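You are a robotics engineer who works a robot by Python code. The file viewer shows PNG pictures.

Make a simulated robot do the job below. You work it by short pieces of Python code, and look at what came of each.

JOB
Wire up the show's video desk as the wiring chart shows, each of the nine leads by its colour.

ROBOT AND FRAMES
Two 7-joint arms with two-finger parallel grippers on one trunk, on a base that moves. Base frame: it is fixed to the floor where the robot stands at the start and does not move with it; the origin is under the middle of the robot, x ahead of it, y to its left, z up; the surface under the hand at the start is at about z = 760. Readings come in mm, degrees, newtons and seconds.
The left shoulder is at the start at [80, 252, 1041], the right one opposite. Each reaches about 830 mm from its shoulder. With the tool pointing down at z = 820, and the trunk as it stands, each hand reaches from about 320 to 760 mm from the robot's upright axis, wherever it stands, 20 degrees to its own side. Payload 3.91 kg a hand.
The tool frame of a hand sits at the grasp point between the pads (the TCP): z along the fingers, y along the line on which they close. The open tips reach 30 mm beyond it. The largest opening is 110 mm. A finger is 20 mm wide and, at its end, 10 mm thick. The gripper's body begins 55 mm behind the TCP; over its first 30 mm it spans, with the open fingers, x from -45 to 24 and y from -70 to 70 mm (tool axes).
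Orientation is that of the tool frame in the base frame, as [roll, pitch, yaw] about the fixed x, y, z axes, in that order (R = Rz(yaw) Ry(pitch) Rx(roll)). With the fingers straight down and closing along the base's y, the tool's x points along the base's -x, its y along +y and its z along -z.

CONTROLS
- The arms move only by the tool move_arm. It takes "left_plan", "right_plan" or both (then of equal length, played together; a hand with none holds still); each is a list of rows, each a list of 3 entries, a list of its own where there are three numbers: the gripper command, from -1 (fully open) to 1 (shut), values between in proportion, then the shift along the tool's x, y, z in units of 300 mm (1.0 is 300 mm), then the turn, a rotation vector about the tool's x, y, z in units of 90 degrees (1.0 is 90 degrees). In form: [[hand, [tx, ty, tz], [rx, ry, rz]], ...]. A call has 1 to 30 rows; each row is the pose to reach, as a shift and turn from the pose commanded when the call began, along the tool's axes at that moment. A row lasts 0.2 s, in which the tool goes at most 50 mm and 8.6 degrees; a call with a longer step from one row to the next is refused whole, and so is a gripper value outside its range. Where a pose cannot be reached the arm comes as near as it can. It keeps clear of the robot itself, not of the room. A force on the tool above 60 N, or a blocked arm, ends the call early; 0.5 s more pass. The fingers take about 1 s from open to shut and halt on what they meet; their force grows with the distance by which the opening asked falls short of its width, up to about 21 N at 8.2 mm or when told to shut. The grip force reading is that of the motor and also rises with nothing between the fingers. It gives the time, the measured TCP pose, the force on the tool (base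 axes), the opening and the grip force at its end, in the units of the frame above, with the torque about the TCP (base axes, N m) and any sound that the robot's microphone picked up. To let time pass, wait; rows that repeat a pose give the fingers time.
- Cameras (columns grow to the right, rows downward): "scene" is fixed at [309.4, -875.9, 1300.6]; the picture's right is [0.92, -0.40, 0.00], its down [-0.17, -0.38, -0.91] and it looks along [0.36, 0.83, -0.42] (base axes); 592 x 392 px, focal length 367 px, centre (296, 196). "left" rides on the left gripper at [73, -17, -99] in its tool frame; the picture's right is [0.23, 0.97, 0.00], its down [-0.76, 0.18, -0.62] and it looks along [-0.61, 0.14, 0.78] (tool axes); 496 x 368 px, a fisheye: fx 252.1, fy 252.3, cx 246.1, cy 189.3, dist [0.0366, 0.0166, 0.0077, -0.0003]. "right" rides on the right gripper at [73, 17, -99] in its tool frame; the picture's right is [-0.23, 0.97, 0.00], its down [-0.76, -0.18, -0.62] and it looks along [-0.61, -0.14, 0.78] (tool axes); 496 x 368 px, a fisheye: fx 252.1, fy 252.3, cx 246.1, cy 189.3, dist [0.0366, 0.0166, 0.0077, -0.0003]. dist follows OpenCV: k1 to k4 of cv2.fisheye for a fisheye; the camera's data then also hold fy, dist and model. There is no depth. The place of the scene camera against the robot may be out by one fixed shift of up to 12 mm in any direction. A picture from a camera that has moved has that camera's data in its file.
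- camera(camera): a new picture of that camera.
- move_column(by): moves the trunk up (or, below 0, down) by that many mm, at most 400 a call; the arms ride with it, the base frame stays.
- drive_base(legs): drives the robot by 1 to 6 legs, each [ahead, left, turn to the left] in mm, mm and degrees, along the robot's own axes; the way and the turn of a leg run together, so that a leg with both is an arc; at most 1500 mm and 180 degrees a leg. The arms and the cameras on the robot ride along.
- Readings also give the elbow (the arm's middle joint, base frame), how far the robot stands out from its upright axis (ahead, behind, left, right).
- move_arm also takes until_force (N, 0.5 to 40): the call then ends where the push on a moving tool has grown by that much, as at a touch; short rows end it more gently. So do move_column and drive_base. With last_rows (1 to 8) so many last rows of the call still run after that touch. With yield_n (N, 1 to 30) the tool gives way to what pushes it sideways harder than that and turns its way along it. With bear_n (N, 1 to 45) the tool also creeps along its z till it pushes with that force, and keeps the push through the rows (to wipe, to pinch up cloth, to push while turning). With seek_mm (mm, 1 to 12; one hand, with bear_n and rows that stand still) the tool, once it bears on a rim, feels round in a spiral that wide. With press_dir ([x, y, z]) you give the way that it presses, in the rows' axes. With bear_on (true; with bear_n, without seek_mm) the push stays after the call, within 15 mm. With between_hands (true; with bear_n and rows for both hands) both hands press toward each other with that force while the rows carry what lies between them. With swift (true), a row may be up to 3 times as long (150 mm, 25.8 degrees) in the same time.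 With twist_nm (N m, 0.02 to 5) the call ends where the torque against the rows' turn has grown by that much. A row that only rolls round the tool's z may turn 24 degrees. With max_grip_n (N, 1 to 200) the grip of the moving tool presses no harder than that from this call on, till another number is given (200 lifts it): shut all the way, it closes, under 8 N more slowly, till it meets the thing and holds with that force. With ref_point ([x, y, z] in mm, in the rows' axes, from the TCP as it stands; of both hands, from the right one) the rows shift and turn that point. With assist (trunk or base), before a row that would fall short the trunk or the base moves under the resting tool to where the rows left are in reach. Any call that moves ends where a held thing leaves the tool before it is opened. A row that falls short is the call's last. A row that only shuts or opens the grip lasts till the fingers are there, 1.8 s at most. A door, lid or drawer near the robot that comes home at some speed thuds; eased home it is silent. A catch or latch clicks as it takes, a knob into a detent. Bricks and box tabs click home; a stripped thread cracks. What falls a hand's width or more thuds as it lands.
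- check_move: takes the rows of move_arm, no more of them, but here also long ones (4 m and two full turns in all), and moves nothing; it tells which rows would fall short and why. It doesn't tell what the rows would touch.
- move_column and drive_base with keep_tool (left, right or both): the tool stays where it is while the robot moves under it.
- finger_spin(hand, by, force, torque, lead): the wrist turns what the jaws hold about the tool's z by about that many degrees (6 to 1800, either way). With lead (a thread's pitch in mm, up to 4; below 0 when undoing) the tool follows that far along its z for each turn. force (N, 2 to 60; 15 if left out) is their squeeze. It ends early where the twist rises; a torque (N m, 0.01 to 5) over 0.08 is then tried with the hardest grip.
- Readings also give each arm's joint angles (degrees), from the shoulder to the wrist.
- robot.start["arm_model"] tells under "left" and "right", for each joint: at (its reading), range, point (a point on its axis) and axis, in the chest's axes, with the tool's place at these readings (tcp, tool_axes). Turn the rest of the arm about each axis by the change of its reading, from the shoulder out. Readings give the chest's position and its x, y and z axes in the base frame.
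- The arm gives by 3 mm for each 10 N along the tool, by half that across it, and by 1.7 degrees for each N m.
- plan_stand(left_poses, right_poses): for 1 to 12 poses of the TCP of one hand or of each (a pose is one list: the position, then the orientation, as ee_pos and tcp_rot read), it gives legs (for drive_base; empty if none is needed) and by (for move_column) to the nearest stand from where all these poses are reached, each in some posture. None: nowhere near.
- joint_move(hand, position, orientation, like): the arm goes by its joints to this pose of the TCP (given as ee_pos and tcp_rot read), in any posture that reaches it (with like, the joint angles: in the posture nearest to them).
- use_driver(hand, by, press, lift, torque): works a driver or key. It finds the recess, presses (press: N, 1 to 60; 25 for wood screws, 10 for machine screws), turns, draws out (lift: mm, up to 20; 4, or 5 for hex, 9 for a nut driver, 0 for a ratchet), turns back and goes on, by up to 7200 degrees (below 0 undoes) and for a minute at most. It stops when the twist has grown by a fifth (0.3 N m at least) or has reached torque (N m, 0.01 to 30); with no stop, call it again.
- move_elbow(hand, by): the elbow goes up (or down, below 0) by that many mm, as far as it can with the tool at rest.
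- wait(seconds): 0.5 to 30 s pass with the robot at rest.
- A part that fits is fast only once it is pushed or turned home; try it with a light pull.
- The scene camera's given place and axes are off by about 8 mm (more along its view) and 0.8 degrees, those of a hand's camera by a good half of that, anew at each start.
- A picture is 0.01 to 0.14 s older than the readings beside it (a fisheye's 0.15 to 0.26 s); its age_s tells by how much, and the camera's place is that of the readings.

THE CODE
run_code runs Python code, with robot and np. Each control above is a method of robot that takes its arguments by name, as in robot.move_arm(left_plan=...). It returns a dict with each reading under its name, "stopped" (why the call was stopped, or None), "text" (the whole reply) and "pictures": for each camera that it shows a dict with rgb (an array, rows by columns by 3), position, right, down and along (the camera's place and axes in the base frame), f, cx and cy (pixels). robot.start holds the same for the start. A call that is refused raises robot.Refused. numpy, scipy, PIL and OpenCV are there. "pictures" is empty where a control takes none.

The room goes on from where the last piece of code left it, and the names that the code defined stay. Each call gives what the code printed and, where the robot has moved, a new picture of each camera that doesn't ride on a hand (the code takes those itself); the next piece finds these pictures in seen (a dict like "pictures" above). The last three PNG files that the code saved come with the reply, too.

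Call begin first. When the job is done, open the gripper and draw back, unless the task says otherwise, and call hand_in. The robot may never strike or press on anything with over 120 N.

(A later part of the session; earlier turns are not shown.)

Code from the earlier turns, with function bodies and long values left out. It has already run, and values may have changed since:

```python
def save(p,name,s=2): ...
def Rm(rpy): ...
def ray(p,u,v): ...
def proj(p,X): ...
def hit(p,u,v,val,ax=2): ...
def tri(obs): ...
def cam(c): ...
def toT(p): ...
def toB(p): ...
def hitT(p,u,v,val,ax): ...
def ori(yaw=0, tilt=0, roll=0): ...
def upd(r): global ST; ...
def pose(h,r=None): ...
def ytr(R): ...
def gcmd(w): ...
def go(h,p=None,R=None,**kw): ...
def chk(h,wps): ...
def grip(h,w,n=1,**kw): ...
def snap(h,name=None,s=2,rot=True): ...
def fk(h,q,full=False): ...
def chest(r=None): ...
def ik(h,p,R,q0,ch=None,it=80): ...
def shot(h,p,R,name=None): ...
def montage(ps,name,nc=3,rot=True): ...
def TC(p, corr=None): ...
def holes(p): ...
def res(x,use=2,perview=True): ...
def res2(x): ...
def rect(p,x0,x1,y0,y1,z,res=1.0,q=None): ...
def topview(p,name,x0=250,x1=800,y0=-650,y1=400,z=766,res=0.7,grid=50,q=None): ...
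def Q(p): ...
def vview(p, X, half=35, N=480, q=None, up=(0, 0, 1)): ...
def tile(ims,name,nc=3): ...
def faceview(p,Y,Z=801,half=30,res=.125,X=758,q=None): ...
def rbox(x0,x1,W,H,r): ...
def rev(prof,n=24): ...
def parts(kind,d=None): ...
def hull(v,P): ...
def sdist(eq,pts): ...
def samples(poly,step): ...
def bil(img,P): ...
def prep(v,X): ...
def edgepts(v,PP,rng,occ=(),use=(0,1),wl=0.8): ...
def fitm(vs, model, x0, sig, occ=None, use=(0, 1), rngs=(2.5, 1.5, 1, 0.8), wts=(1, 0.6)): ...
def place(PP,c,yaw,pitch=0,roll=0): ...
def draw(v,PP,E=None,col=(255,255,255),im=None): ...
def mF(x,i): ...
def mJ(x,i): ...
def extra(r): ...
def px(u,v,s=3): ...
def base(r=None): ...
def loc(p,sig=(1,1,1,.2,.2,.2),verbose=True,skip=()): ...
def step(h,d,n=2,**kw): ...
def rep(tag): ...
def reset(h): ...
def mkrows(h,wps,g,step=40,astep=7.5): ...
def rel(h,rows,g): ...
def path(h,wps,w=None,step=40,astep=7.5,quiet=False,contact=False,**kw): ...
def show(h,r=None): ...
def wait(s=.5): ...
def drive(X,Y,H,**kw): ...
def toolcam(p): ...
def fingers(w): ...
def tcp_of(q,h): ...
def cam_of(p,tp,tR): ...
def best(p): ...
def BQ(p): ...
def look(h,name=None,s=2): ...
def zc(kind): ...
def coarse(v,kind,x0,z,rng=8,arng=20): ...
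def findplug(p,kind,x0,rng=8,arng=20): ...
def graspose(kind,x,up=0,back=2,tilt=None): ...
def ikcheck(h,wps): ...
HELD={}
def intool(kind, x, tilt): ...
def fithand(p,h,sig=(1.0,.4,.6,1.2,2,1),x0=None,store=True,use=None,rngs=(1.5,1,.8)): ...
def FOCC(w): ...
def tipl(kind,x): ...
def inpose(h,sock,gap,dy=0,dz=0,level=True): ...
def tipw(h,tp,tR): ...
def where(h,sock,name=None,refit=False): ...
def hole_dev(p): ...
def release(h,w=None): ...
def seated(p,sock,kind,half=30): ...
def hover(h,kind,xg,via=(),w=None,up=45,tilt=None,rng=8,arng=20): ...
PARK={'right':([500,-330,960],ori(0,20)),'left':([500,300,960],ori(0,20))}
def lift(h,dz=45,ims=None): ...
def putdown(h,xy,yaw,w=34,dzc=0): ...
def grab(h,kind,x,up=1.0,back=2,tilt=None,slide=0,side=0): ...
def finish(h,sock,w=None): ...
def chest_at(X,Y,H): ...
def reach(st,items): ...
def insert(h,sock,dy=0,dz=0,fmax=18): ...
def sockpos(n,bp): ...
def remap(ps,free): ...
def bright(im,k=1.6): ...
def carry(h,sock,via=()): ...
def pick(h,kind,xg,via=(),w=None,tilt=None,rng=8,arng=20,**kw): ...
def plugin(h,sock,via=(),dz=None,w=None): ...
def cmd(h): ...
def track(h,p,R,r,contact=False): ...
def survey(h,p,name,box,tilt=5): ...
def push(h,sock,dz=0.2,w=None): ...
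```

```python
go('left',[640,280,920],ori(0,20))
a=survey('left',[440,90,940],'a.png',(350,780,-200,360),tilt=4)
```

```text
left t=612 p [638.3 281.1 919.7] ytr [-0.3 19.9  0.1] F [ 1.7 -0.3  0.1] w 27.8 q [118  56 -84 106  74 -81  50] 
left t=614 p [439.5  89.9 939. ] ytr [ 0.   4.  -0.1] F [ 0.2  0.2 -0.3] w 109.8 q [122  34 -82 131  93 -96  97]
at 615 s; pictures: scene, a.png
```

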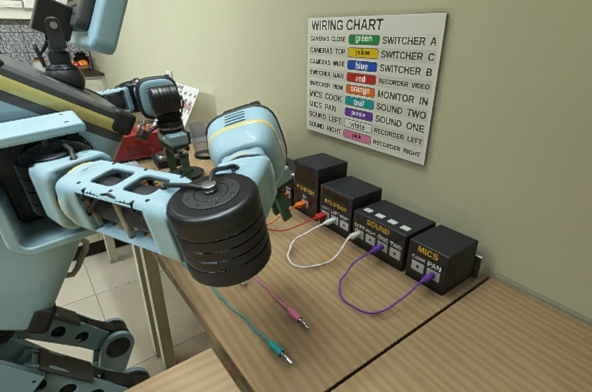

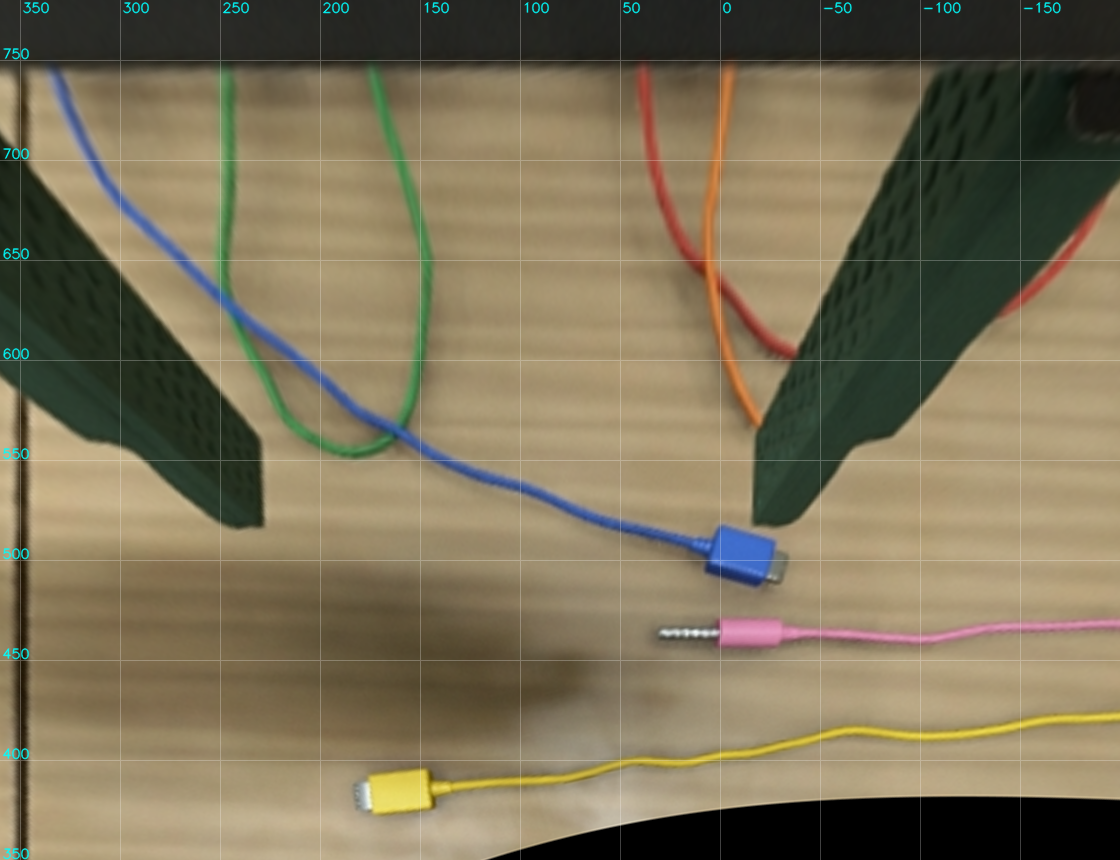

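```python
a=pick('left','F',[502,-9,-105],via=[([490,40,910],ori(-50,15))],w=28)
```

```text
ik left worst 0.001 [107  29 -86 109  88 -71 -27] elbow [ 440.  369. 1014.]
left t=619 p [503.6   4.6 838.1] ytr [-105.1   22.    -0.1] F [-0.5 -0.1  0. ] w 28.0 q [108  29 -87 109  88 -71 -27] 
plug at [ 501.01   -9.38  766.89 -105.75   -0.5 ] sd [0.07 0.23 0.23 0.35 0.49]
left t=622 p [504.7   2.8 791.9] ytr [-105.5   22.    -0. ] F [-0.5 -0.6 -0.6] w 28.0 q [103  28 -89 107  84 -68 -29] 
plug at [ 501.33  -10.48  766.91 -105.78   -0.15] sd [0.08 0.32 0.22 0.38 0.48]
left t=623 p [504.7   3.  792. ] ytr [-105.5   22.    -0. ] F [-0.1  0.  -0.1] w 19.1 q [103  28 -89 107  84 -68 -29] 
predicted in hand [ 13.95  -0.21 -25.98]
in hand [ 13.89   0.34 -25.92  -0.41   0.44  -0.14] sd [0.56 0.17 0.44 0.7  0.76 0.81] tip [ 37.94   0.17 -25.74]
left t=625 p [505.8   2.6 838.4] ytr [-105.5   22.    -0. ] F [-0.2 -0.5 -0.1] w 19.0 q [108  29 -87 109  88 -71 -27] 
in hand [ 14.06   0.34 -25.99  -0.84   0.09  -0.2 ] sd [0.56 0.17 0.44 0.68 0.75 0.81] tip [ 38.11  -0.01 -25.95]
in hand [ 14.15   0.38 -26.05  -1.03   0.06  -0.3 ] sd [0.56 0.17 0.44 0.68 0.75 0.81] tip [ 38.19  -0.06 -26.03]
at 625 s; pictures: scene, a.png, b.png
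```

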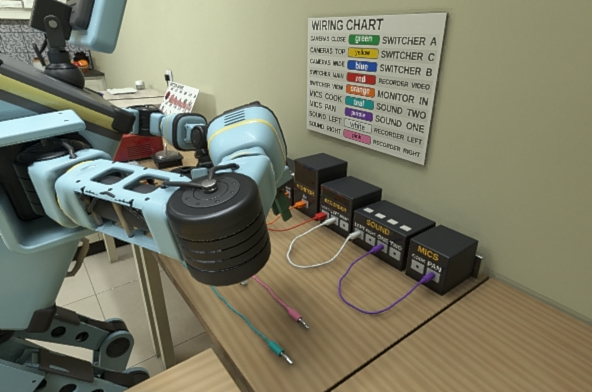

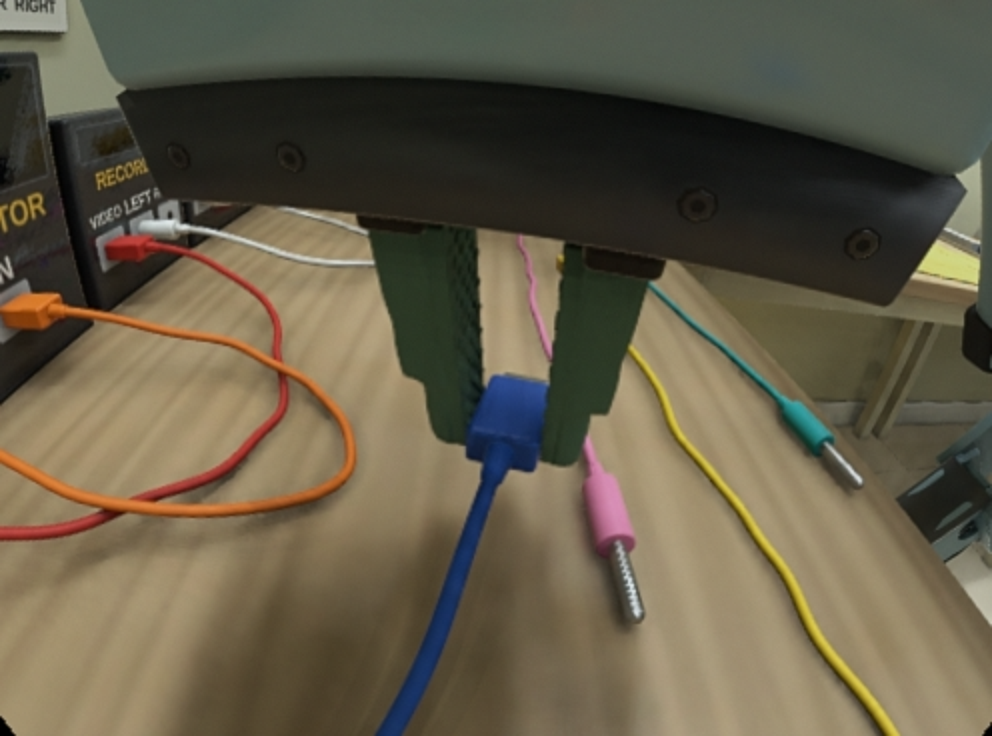

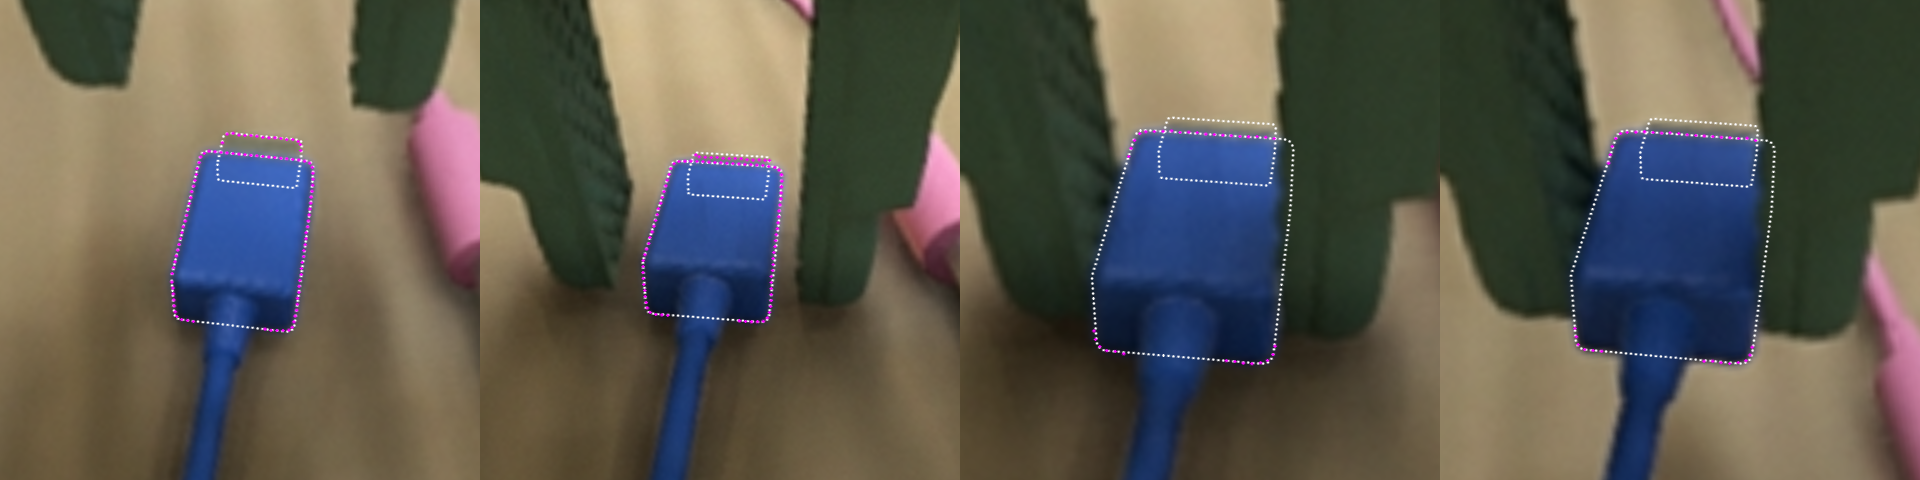

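```python
plugin('left','B',via=[([540,50,855],ori(-70,22)),([600,95,860],ori(-30,22)),([660,120,858],ori(-5,22))],dz=0.3)
```

```text
ik left worst 0.000 [108  29 -85  87  60 -77  61] elbow [ 441.  368. 1020.]
left t=630 p [702.  127.  827.2] ytr [ 0.8 21.9  0.2] F [ 0.2 -0.5  0.1] w 18.9 q [107  29 -84  87  59 -78  61] 
in hand [ 14.02   0.48 -25.97  -0.43   0.32  -0.04] sd [0.44 0.16 0.35 0.65 0.67 0.79] tip [ 38.07   0.3  -25.84]
loc ['TOP'] rms 0.00 dcam [-0.72 -0.72  0.47  0.1  -0.15 -0.04] tool true-read [ 0.18 -1.11 -0.95]
tip-socket seen [-4.56 -0.87  0.44] read [-4.29 -0.53  0.61] cmd [-3.93 -0.16  0.31] F [-0.2 -0.  -0.1] w 18.9
tip-socket seen [ 2.23 -0.37  0.17] read [ 1.79 -0.27  0.38] cmd [2.   0.17 0.39] F [-1.6 -0.4 -0.2] w 18.9
tip-socket seen [ 3.49  0.03 -0.09] read [3.26 0.44 0.66] cmd [4.   0.17 0.39] F [-3.1 -0.1 -0.1] w 18.9
tip-socket seen [ 3.7  -0.54  0.63] read [3.16 0.16 1.09] cmd [6.   0.17 0.39] F [-5.7  1.2  0.2] w 18.9
tip-socket seen [5.8  0.29 0.12] read [5.29 0.15 0.84] cmd [8.   0.17 0.39] F [-7.8  1.3  0.2] w 18.9
tip-socket seen [ 5.47 -0.43  0.77] read [4.99 0.88 1.81] cmd [10.    0.17  0.39] F [-10.3   1.1   0.6] w 19.0
tip-socket seen [ 7.19  0.48 -0.2 ] read [7.66 0.52 0.74] cmd [12.    0.17  0.39] F [-12.3   0.4   0.4] w 19.0
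   >> heard: snap
tip-socket seen [10.25  0.22  0.12] read [9.97 1.47 1.12] cmd [14.    0.17  0.39] F [-9.8  0.7 -0.3] w 19.0
tip-socket seen [10.91  0.99 -0.93] read [10.4   1.04 -0.1 ] cmd [16.    0.17  0.39] F [-12.5   0.4  -1.5] w 19.0
tip-socket seen [10.37  0.23 -0.18] read [9.98 1.34 0.73] cmd [18.    0.17  0.39] F [-18.8   2.    1.4] w 19.0
in hand [ 13.45   0.46 -26.14  -0.44   0.09  -0.32] sd [0.55 0.16 0.44 0.68 0.74 0.8 ] tip [ 37.5    0.28 -26.1 ]
tip-socket seen [ 9.85  0.06 -0.36] read [9.39 1.31 0.5 ] cmd [17.44  0.14  0.13] F [-19.8   1.4   0.8] w 19.0
seated
left t=645 p [730.8 126.6 828.2] ytr [ 0.4 21.2  0.3] F [-8.4  1.  -0.1] w 19.0 q [108  25 -84  77  62 -75  55] 
left t=649 p [710.  124.6 878.2] ytr [ 0.4 21.3  0.3] F [-0.3  0.1 -0.6] w 28.0 q [112  28 -81  86  64 -82  58] 
loc ['C', 'TOP'] rms 0.00 dcam [-0.07  0.01  0.36 -0.01 -0.03 -0.02] tool true-read [ 0.35 -0.07 -0.15]
B gap -0.0 [-0.06  0.01  0.11 -2.26 -0.91] sd 0.4
at 649 s; pictures: scene, a.png, b.png
```

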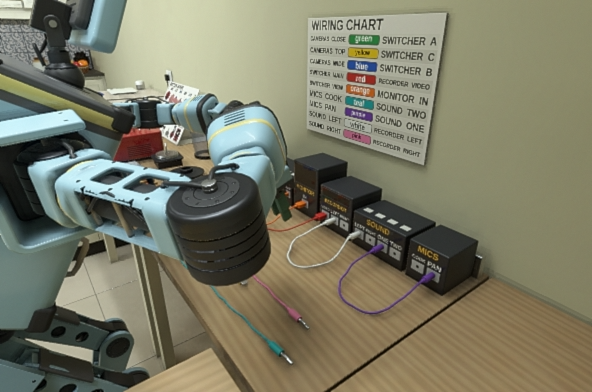

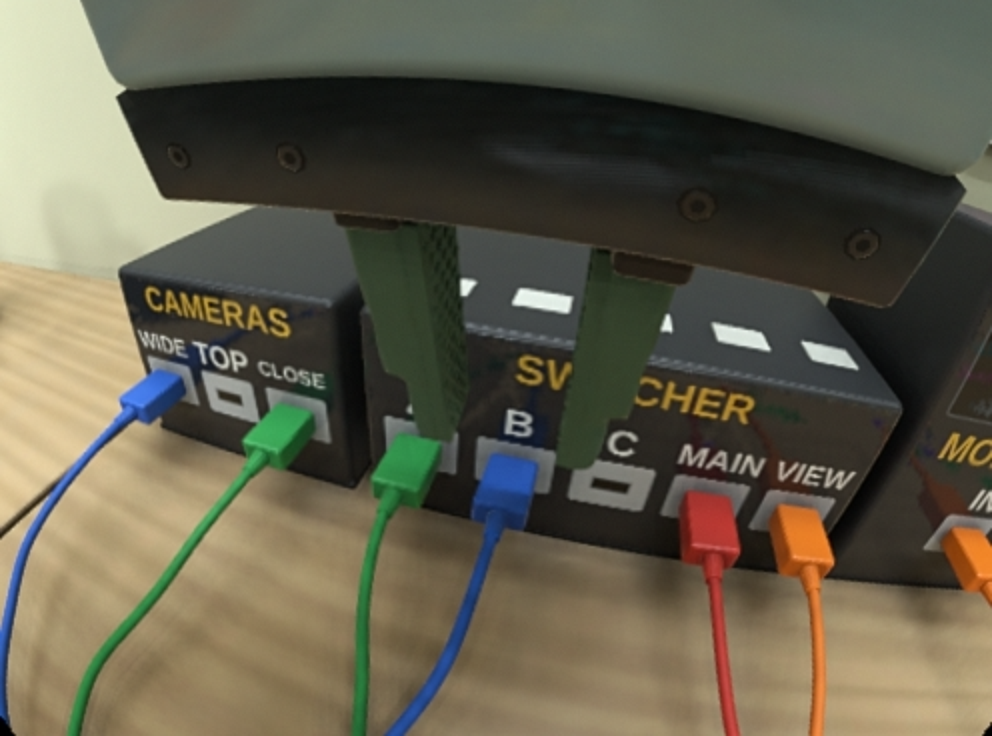

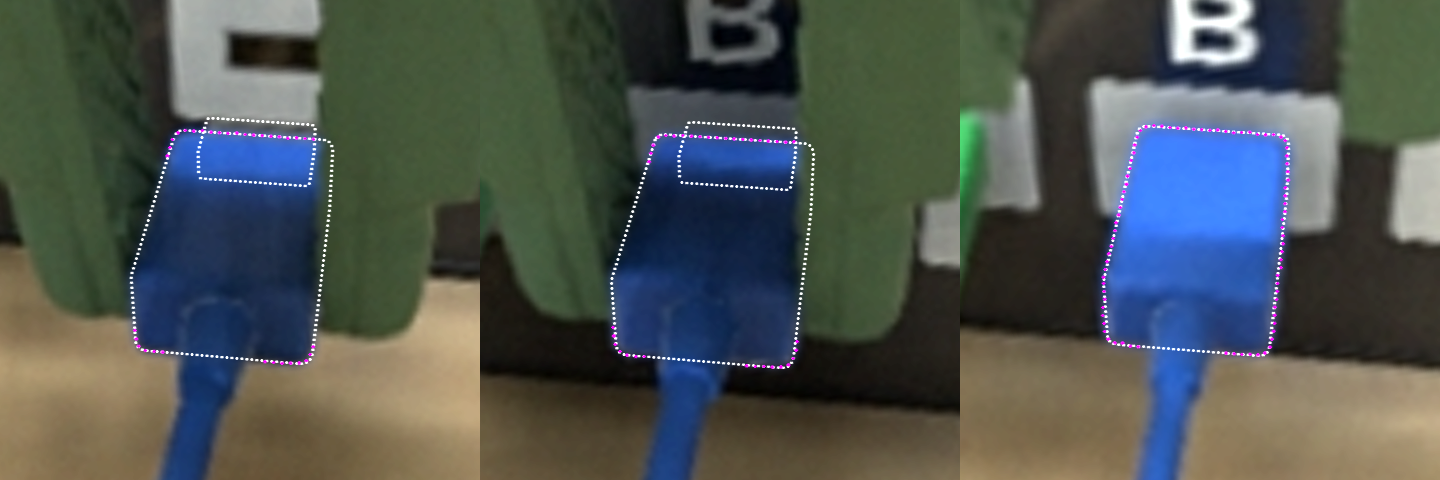

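```python
path('left',[([640,150,920],ori(0,20)),PARK['left']])
a=pick('right','J',[462,-442,-90],via=[([480,-400,910],ori(-45,18))])
```

```text
left t=652 p [499.5 299.5 959.8] ytr [-0.2 20.   0. ] F [0.3 0.3 0.2] w 28.0 q [114  75 -71 134  80 -90  59] 
ik right worst 0.000 [112  76 -94 127  69 -97 142] elbow [ 251. -584. 1066.]
right t=656 p [ 460.7 -427.9  836.3] ytr [-89.9  19.9  -0.1] F [ 0.8  0.1 -0.8] w 27.8 q [113  76 -95 127  69 -97 142] 
plug at [ 461.3  -444.26  768.21  -90.3     0.24] sd [0.07 0.31 0.24 0.42 0.66]
right t=658 p [ 462.6 -430.9  793.8] ytr [-90.4  19.9   0. ] F [ 0.1 -0.   0.4] w 27.8 q [108  74 -97 124  64 -92 143] 
plug at [ 460.68 -442.48  768.3   -90.39    0.39] sd [0.1  0.39 0.24 0.51 0.61]
right t=659 p [ 462.5 -430.8  793.8] ytr [-90.4  19.9   0. ] F [-0.2  0.1 -0.1] w 12.6 q [108  74 -97 124  64 -92 144] 
predicted in hand [ 11.59  -1.26 -25.98]
in hand [ 11.39   0.33 -26.01  -0.53   1.29  -0.  ] sd [0.6  0.17 0.47 0.7  1.3  1.  ] tip [ 55.87  -0.08 -25.01]
right t=661 p [ 461.2 -431.7  839.1] ytr [-90.4  19.9   0. ] F [-1.  -0.2  0.6] w 12.6 q [112  76 -93 126  69 -98 142] 
in hand [ 11.59   0.54 -26.1   -0.03   0.33   0.01] sd [0.57 0.17 0.47 0.71 1.17 1.  ] tip [ 56.09   0.52 -25.85]
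in hand [ 11.69   0.66 -26.09   0.38   0.21   0.02] sd [0.57 0.16 0.47 0.63 1.15 1.  ] tip [ 56.19   0.95 -25.93]
at 662 s; pictures: scene, a.png, b.png
```

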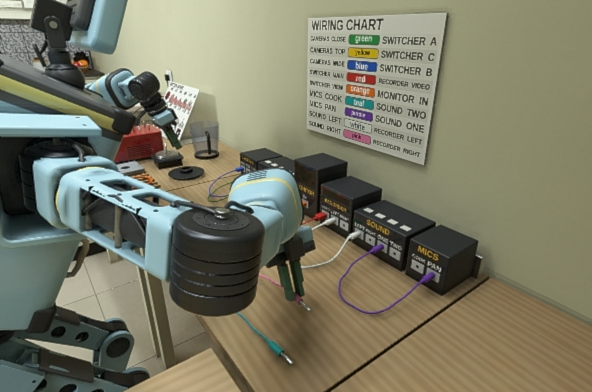

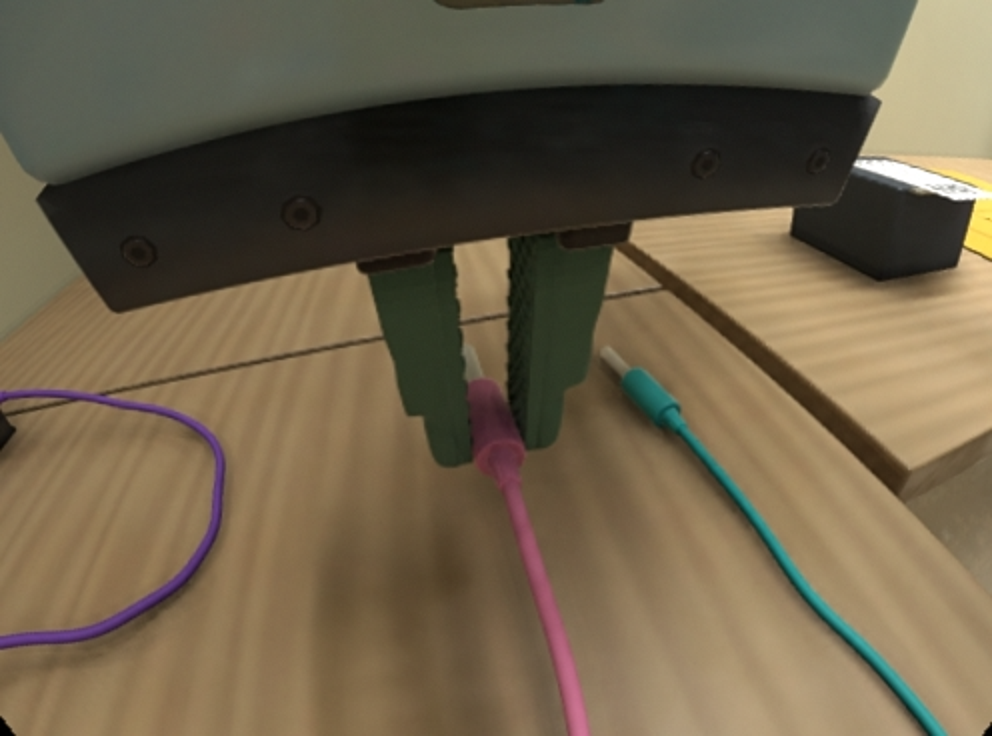

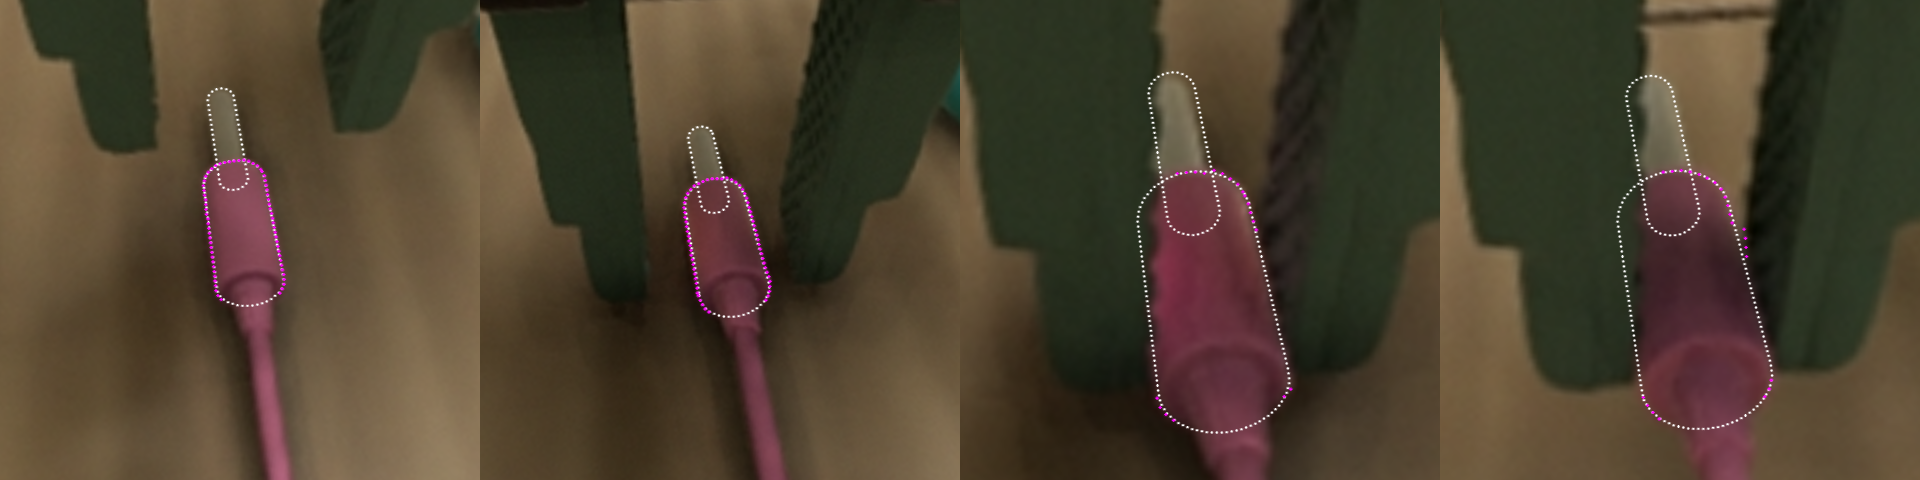

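```python
a=carry('right','SRIGHT',via=[([520,-420,885],ori(-62,20)),([600,-385,895],ori(-25,20)),([650,-366,875],ori(-5,20))]); tile([a['im']],'b.png',1)
```

```text
ik right worst 0.000 [113  56 -92  94  72 -67  42] elbow [ 348. -530. 1053.]
right t=666 p [ 669.2 -363.2  829.3] ytr [-0.  19.9 -0.1] F [-1.1  0.4 -0.5] w 12.6 q [113  56 -93  94  72 -66  42] 
in hand [ 11.73   0.54 -25.92  -0.16   0.92   0.  ] sd [0.47 0.14 0.37 0.42 1.03 1.  ] tip [ 56.23   0.42 -25.21]
loc ['RRIGHT', 'TWO', 'COOK'] rms 0.09 dcam [-1.2   0.34 -0.38 -0.01  0.4  -0.1 ] tool true-read [-0.23 -0.37  0.49]
at 667 s; pictures: scene, a.png, b.png
```

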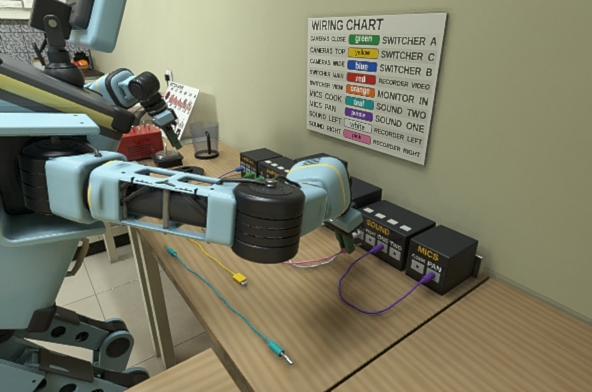

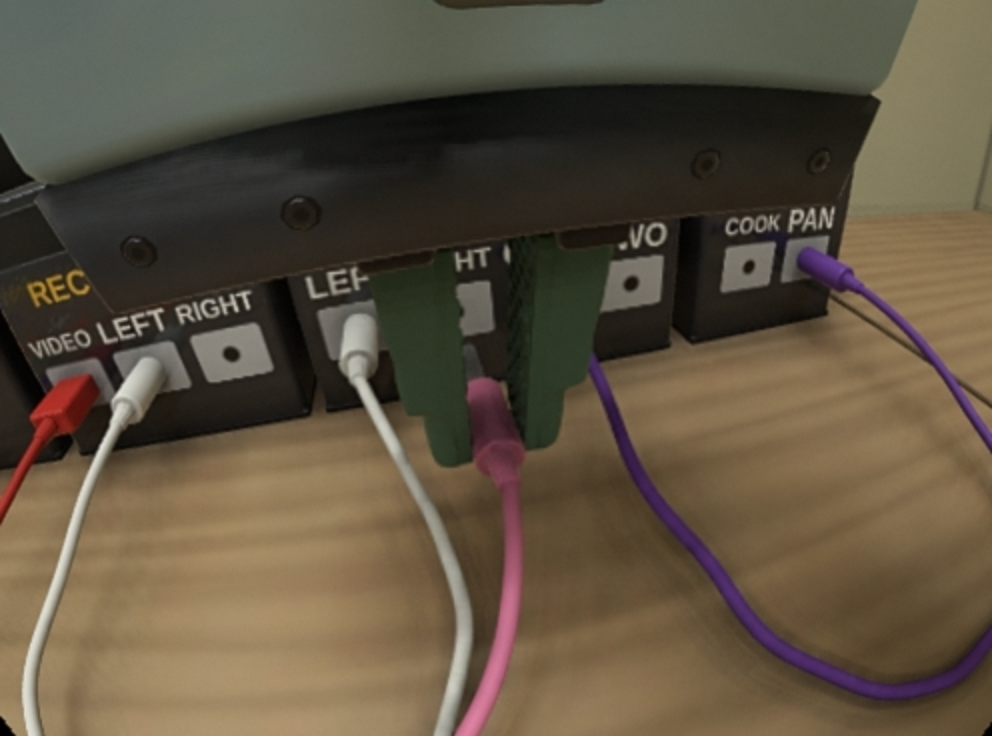

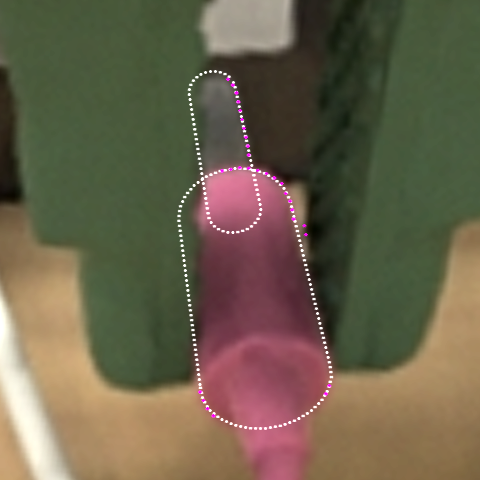

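```python
HELD['right']['x'][4]=0.5
push('right','SRIGHT',dz=-0.2,w=22)
```

```text
tip-socket seen [-3.27 -0.11  1.1 ] read [-2.5  -0.08  0.41] cmd [-3.73  0.1  -0.16] F [ 0.4  0.1 -0.2] w 12.6
tip-socket seen [ 1.64 -1.27  0.87] read [ 2.35 -0.36  0.22] cmd [ 2.    0.01 -0.54] F [ 0.2  0.2 -0.2] w 12.6
tip-socket seen [ 3.27 -0.43  0.84] read [3.96 0.56 0.73] cmd [ 4.    0.01 -0.54] F [-1.6  2.5 -0.1] w 12.6
tip-socket seen [ 7.56 -0.25  0.84] read [8.5  0.37 0.59] cmd [ 8.    0.01 -0.54] F [-0.7  2.4 -0.3] w 12.6
tip-socket seen [11.58  0.48  0.59] read [11.78  0.61  0.08] cmd [12.    0.01 -0.54] F [-2.7  2.2  1.1] w 12.6
tip-socket seen [14.54 -0.11  0.83] read [15.12  0.31 -0.16] cmd [16.    0.01 -0.54] F [-3.3  2.5  0.9] w 12.6
tip-socket seen [17.79 -0.09  0.86] read [19.28 -0.06  0.27] cmd [20.    0.01 -0.54] F [-4.8  1.7 -0. ] w 12.6
tip-socket seen [19.69  0.36  0.48] read [20.01  0.82  1.01] cmd [24.    0.01 -0.54] F [-10.1   1.6   1.7] w 12.6
tip-socket seen [22.84  0.32  0.23] read [23.11  0.2   0.03] cmd [26.    0.01 -0.54] F [-8.7  2.   1. ] w 12.6
tip-socket seen [22.63 -0.11  0.5 ] read [23.47  0.67 -0.55] cmd [28.    0.01 -0.54] F [-8.9  1.4  0.2] w 12.6
tip-socket seen [25.68 -0.12  0.41] read [26.72  0.27  0.95] cmd [30.    0.01 -0.54] F [-9.9  2.1 -0.2] w 12.6
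tip-socket seen [28.03  0.5   0.02] read [28.16  1.82 -0.79] cmd [32.    0.01 -0.54] F [-9.4  1.8  0. ] w 12.6
   >> heard: snap
tip-socket seen [30.43  0.49  0.06] read [31.36  0.27 -0.5 ] cmd [34.    0.01 -0.54] F [-10.4   2.7   0.3] w 12.6
tip-socket seen [30.48  0.44 -0.05] read [31.44  0.23 -0.55] cmd [36.    0.01 -0.54] F [-14.2   3.1   2.3] w 12.6
tip-socket seen [30.65  0.41 -0.79] read [31.06  0.18 -1.35] cmd [38.    0.01 -0.54] F [-20.    2.7   3.1] w 12.6
in hand [ 11.19   0.51 -25.75  -0.63   3.09   0.01] sd [0.59 0.15 0.47 0.62 1.34 1.  ] tip [ 55.62   0.02 -23.36]
tip-socket seen [30.13  0.    1.34] read [30.57 -0.25  0.84] cmd [37.41 -0.39  1.64] F [-20.1   2.9   2.6] w 12.6
seated
right t=688 p [ 734.9 -365.3  827.6] ytr [ 0.3 18.7  0.2] F [-7.2  2.9 -0.2] w 12.6 q [112  46 -90  74  76 -66  31] 
right t=692 p [ 711.  -365.1  876.3] ytr [ 0.4 19.6  0.1] F [-0.3  0.7  0.2] w 21.7 q [116  51 -88  84  76 -72  35] 
loc ['RRIGHT', 'TWO', 'COOK'] rms 0.10 dcam [-1.88  0.   -0.87  0.09  0.24  0.09] tool true-read [-1.12 -1.17  0.21]
SRIGHT gap -0.9 [ 0.06  0.15  0.39  0.42 -0.73] sd 0.42
at 692 s; pictures: scene, a.png, b.png
```

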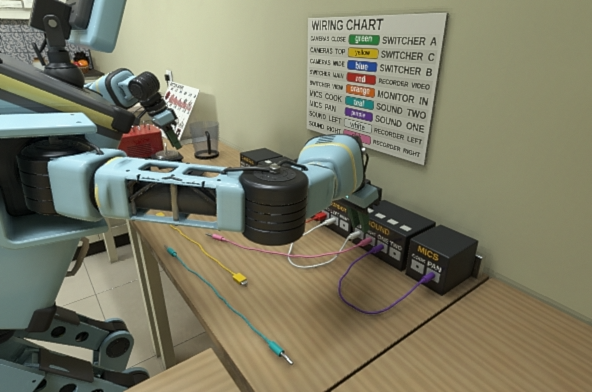

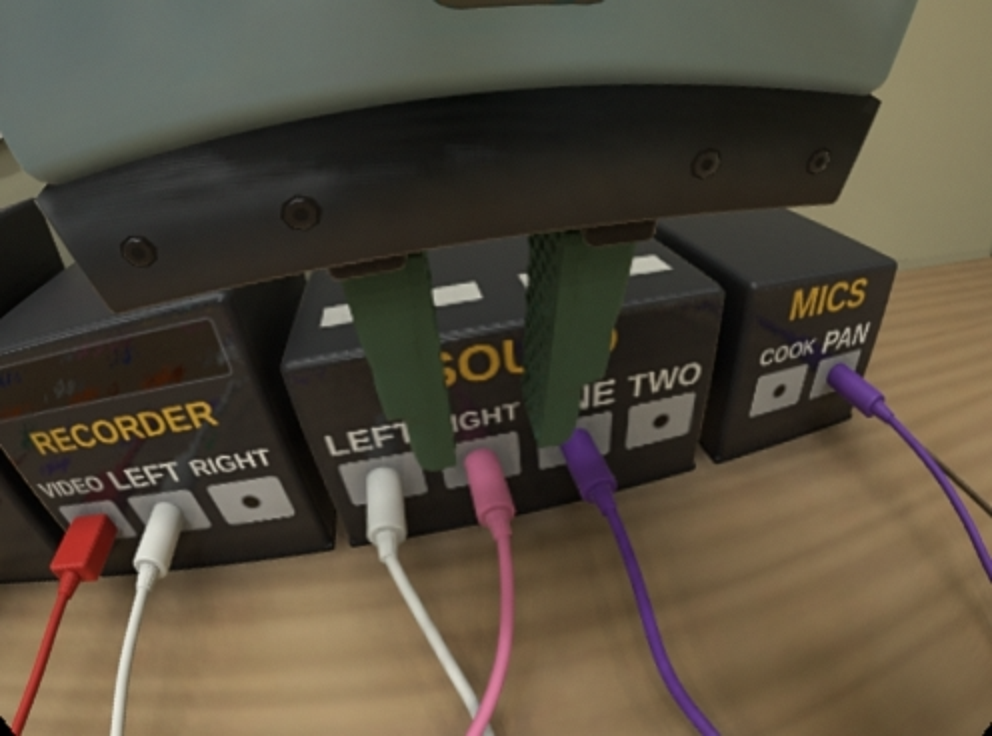

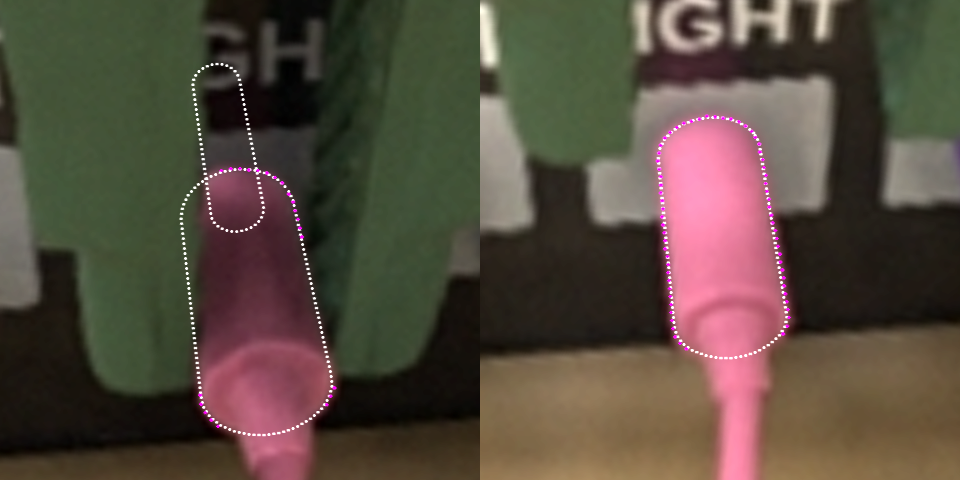

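```python
go('right',[650,-340,920],ori(0,20))
b=survey('right',[430,-130,940],'b.png',(350,780,-420,120),tilt=3)
```

```text
right t=693 p [ 650.1 -340.   921.9] ytr [-0.2 20.1 -0.2] F [-0.4 -0.8 -0.1] w 21.7 q [121  57 -87 102  76 -78  46] 
right t=695 p [ 430.1 -129.4  938.5] ytr [-0.2  3.2 -0.3] F [-0.2  0.4  0.3] w 110.2 q [124  35 -85 132  94 -94  97]
at 696 s; pictures: scene, b.png
```

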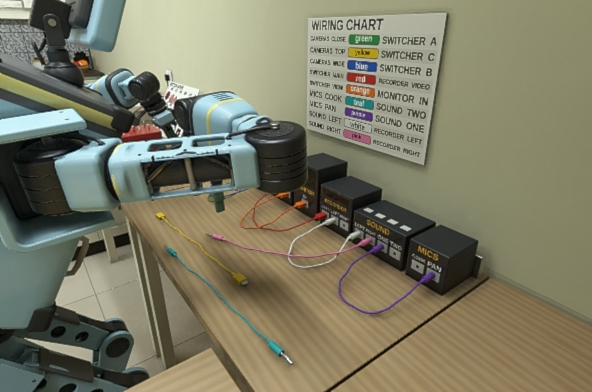

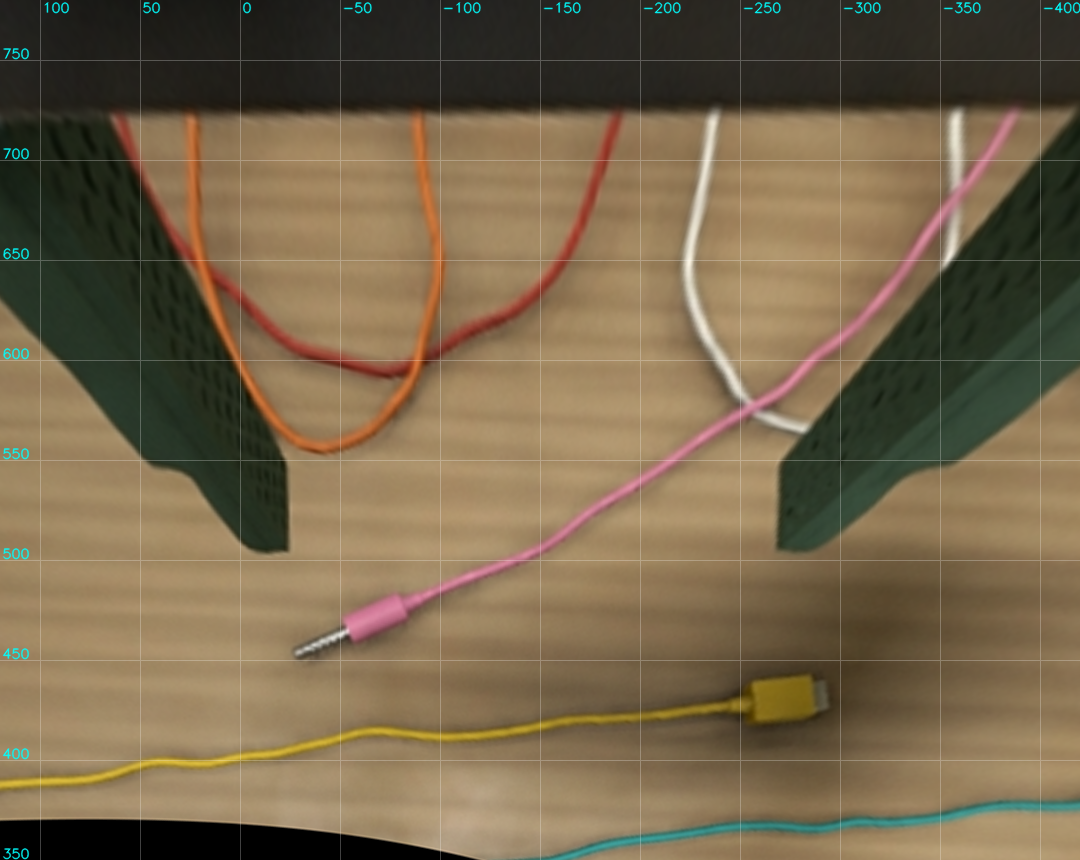

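```python
a=pick('right','J',[471,-68,114],via=[([460,-110,910],ori(55,14))])
```

```text
ik right worst 0.001 [109  35 -89 116  90 -72 -35] elbow [ 424. -437. 1027.]
right t=700 p [475.9 -79.6 837.2] ytr [114.3  19.9   0.1] F [-0.6  0.1 -0.3] w 27.8 q [108  35 -88 116  90 -73 -35] 
plug at [468.15 -66.86 768.17 114.16   0.16] sd [0.12 0.28 0.24 0.39 0.65]
right t=702 p [474.1 -79.3 793.1] ytr [114.2  19.9   0.1] F [ 0.   0.1 -0.3] w 27.8 q [104  34 -92 114  85 -69 -36] 
plug at [468.7  -68.74 768.16 114.06   0.18] sd [0.15 0.37 0.23 0.38 0.6 ]
right t=704 p [474.1 -79.2 793. ] ytr [114.2  19.9   0.1] F [-0.  -0.3 -0.4] w 12.9 q [104  34 -92 114  85 -69 -36] 
predicted in hand [ 11.51   0.09 -24.67]
in hand [ 11.23   0.31 -24.74  -0.1    1.09   0.01] sd [0.61 0.22 0.47 0.85 1.42 1.  ] tip [ 55.73   0.23 -23.9 ]
right t=706 p [473.6 -78.4 838.3] ytr [114.2  19.9   0.1] F [-0.1  0.3 -0.2] w 12.9 q [108  35 -88 116  90 -73 -35] 
in hand [ 11.45   0.57 -24.77   0.06   0.85   0.02] sd [0.58 0.16 0.47 0.66 1.2  1.  ] tip [ 55.94   0.62 -24.11]
in hand [ 11.45   0.61 -24.75   0.18   0.84   0.02] sd [0.6  0.17 0.47 0.7  1.22 1.  ] tip [ 55.94   0.74 -24.1 ]
at 706 s; pictures: scene, a.png, b.png
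```

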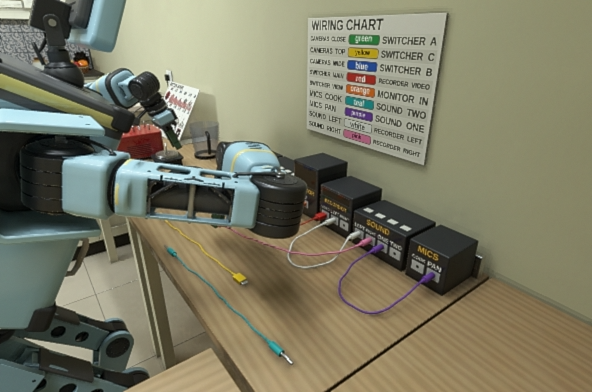

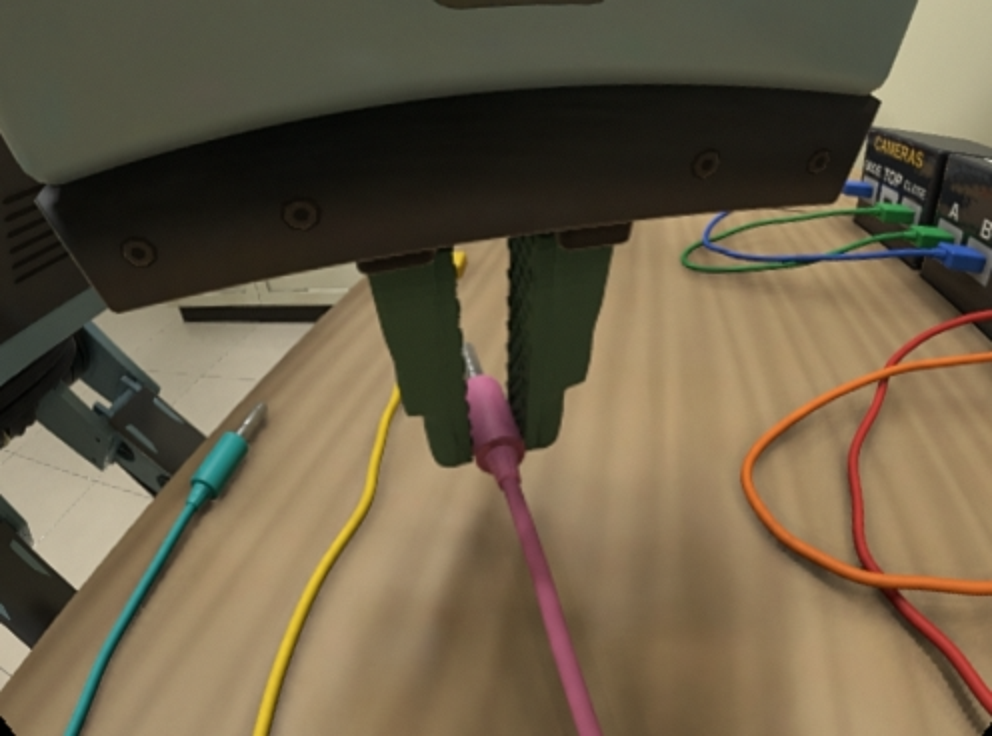

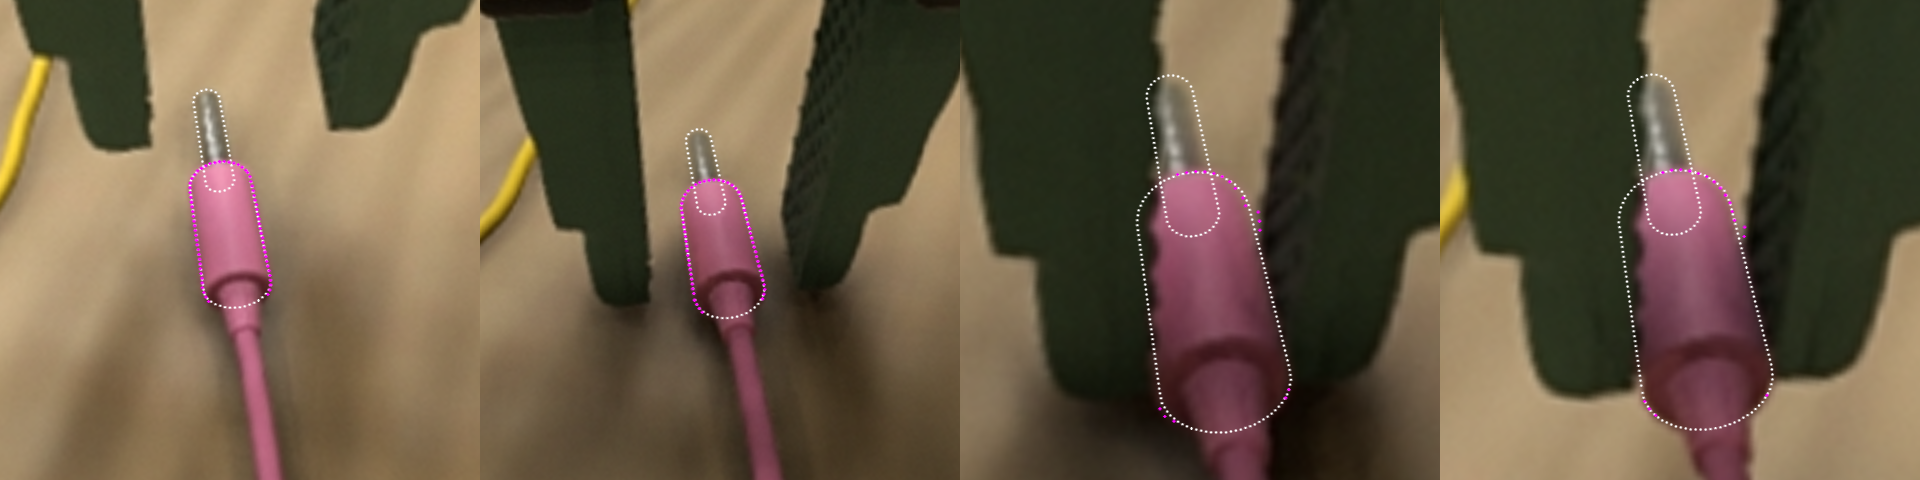

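```python
HELD['right']['x'][4]=0.3
a=carry('right','RRIGHT',via=[([510,-150,855],ori(78,20)),([570,-220,865],ori(38,20)),([635,-258,862],ori(8,20))]); tile([a['im']],'b.png',1)
```

```text
ik right worst 0.000 [108  45 -86  97  64 -74  54] elbow [ 390. -486. 1032.]
right t=712 p [ 669.2 -267.2  825.9] ytr [-0.1 19.4  0. ] F [-0.5  0.7 -0.7] w 12.9 q [107  45 -86  96  64 -74  54] 
in hand [ 11.41   0.63 -24.73   0.59   0.83  -0.  ] sd [0.48 0.16 0.37 0.49 0.99 1.  ] tip [ 55.9    1.08 -24.09]
loc ['TWO', 'COOK'] rms 0.06 dcam [-1.08  0.84  0.45 -0.06  0.15 -0.06] tool true-read [ 0.7  -0.97  0.51]
at 712 s; pictures: scene, a.png, b.png
```

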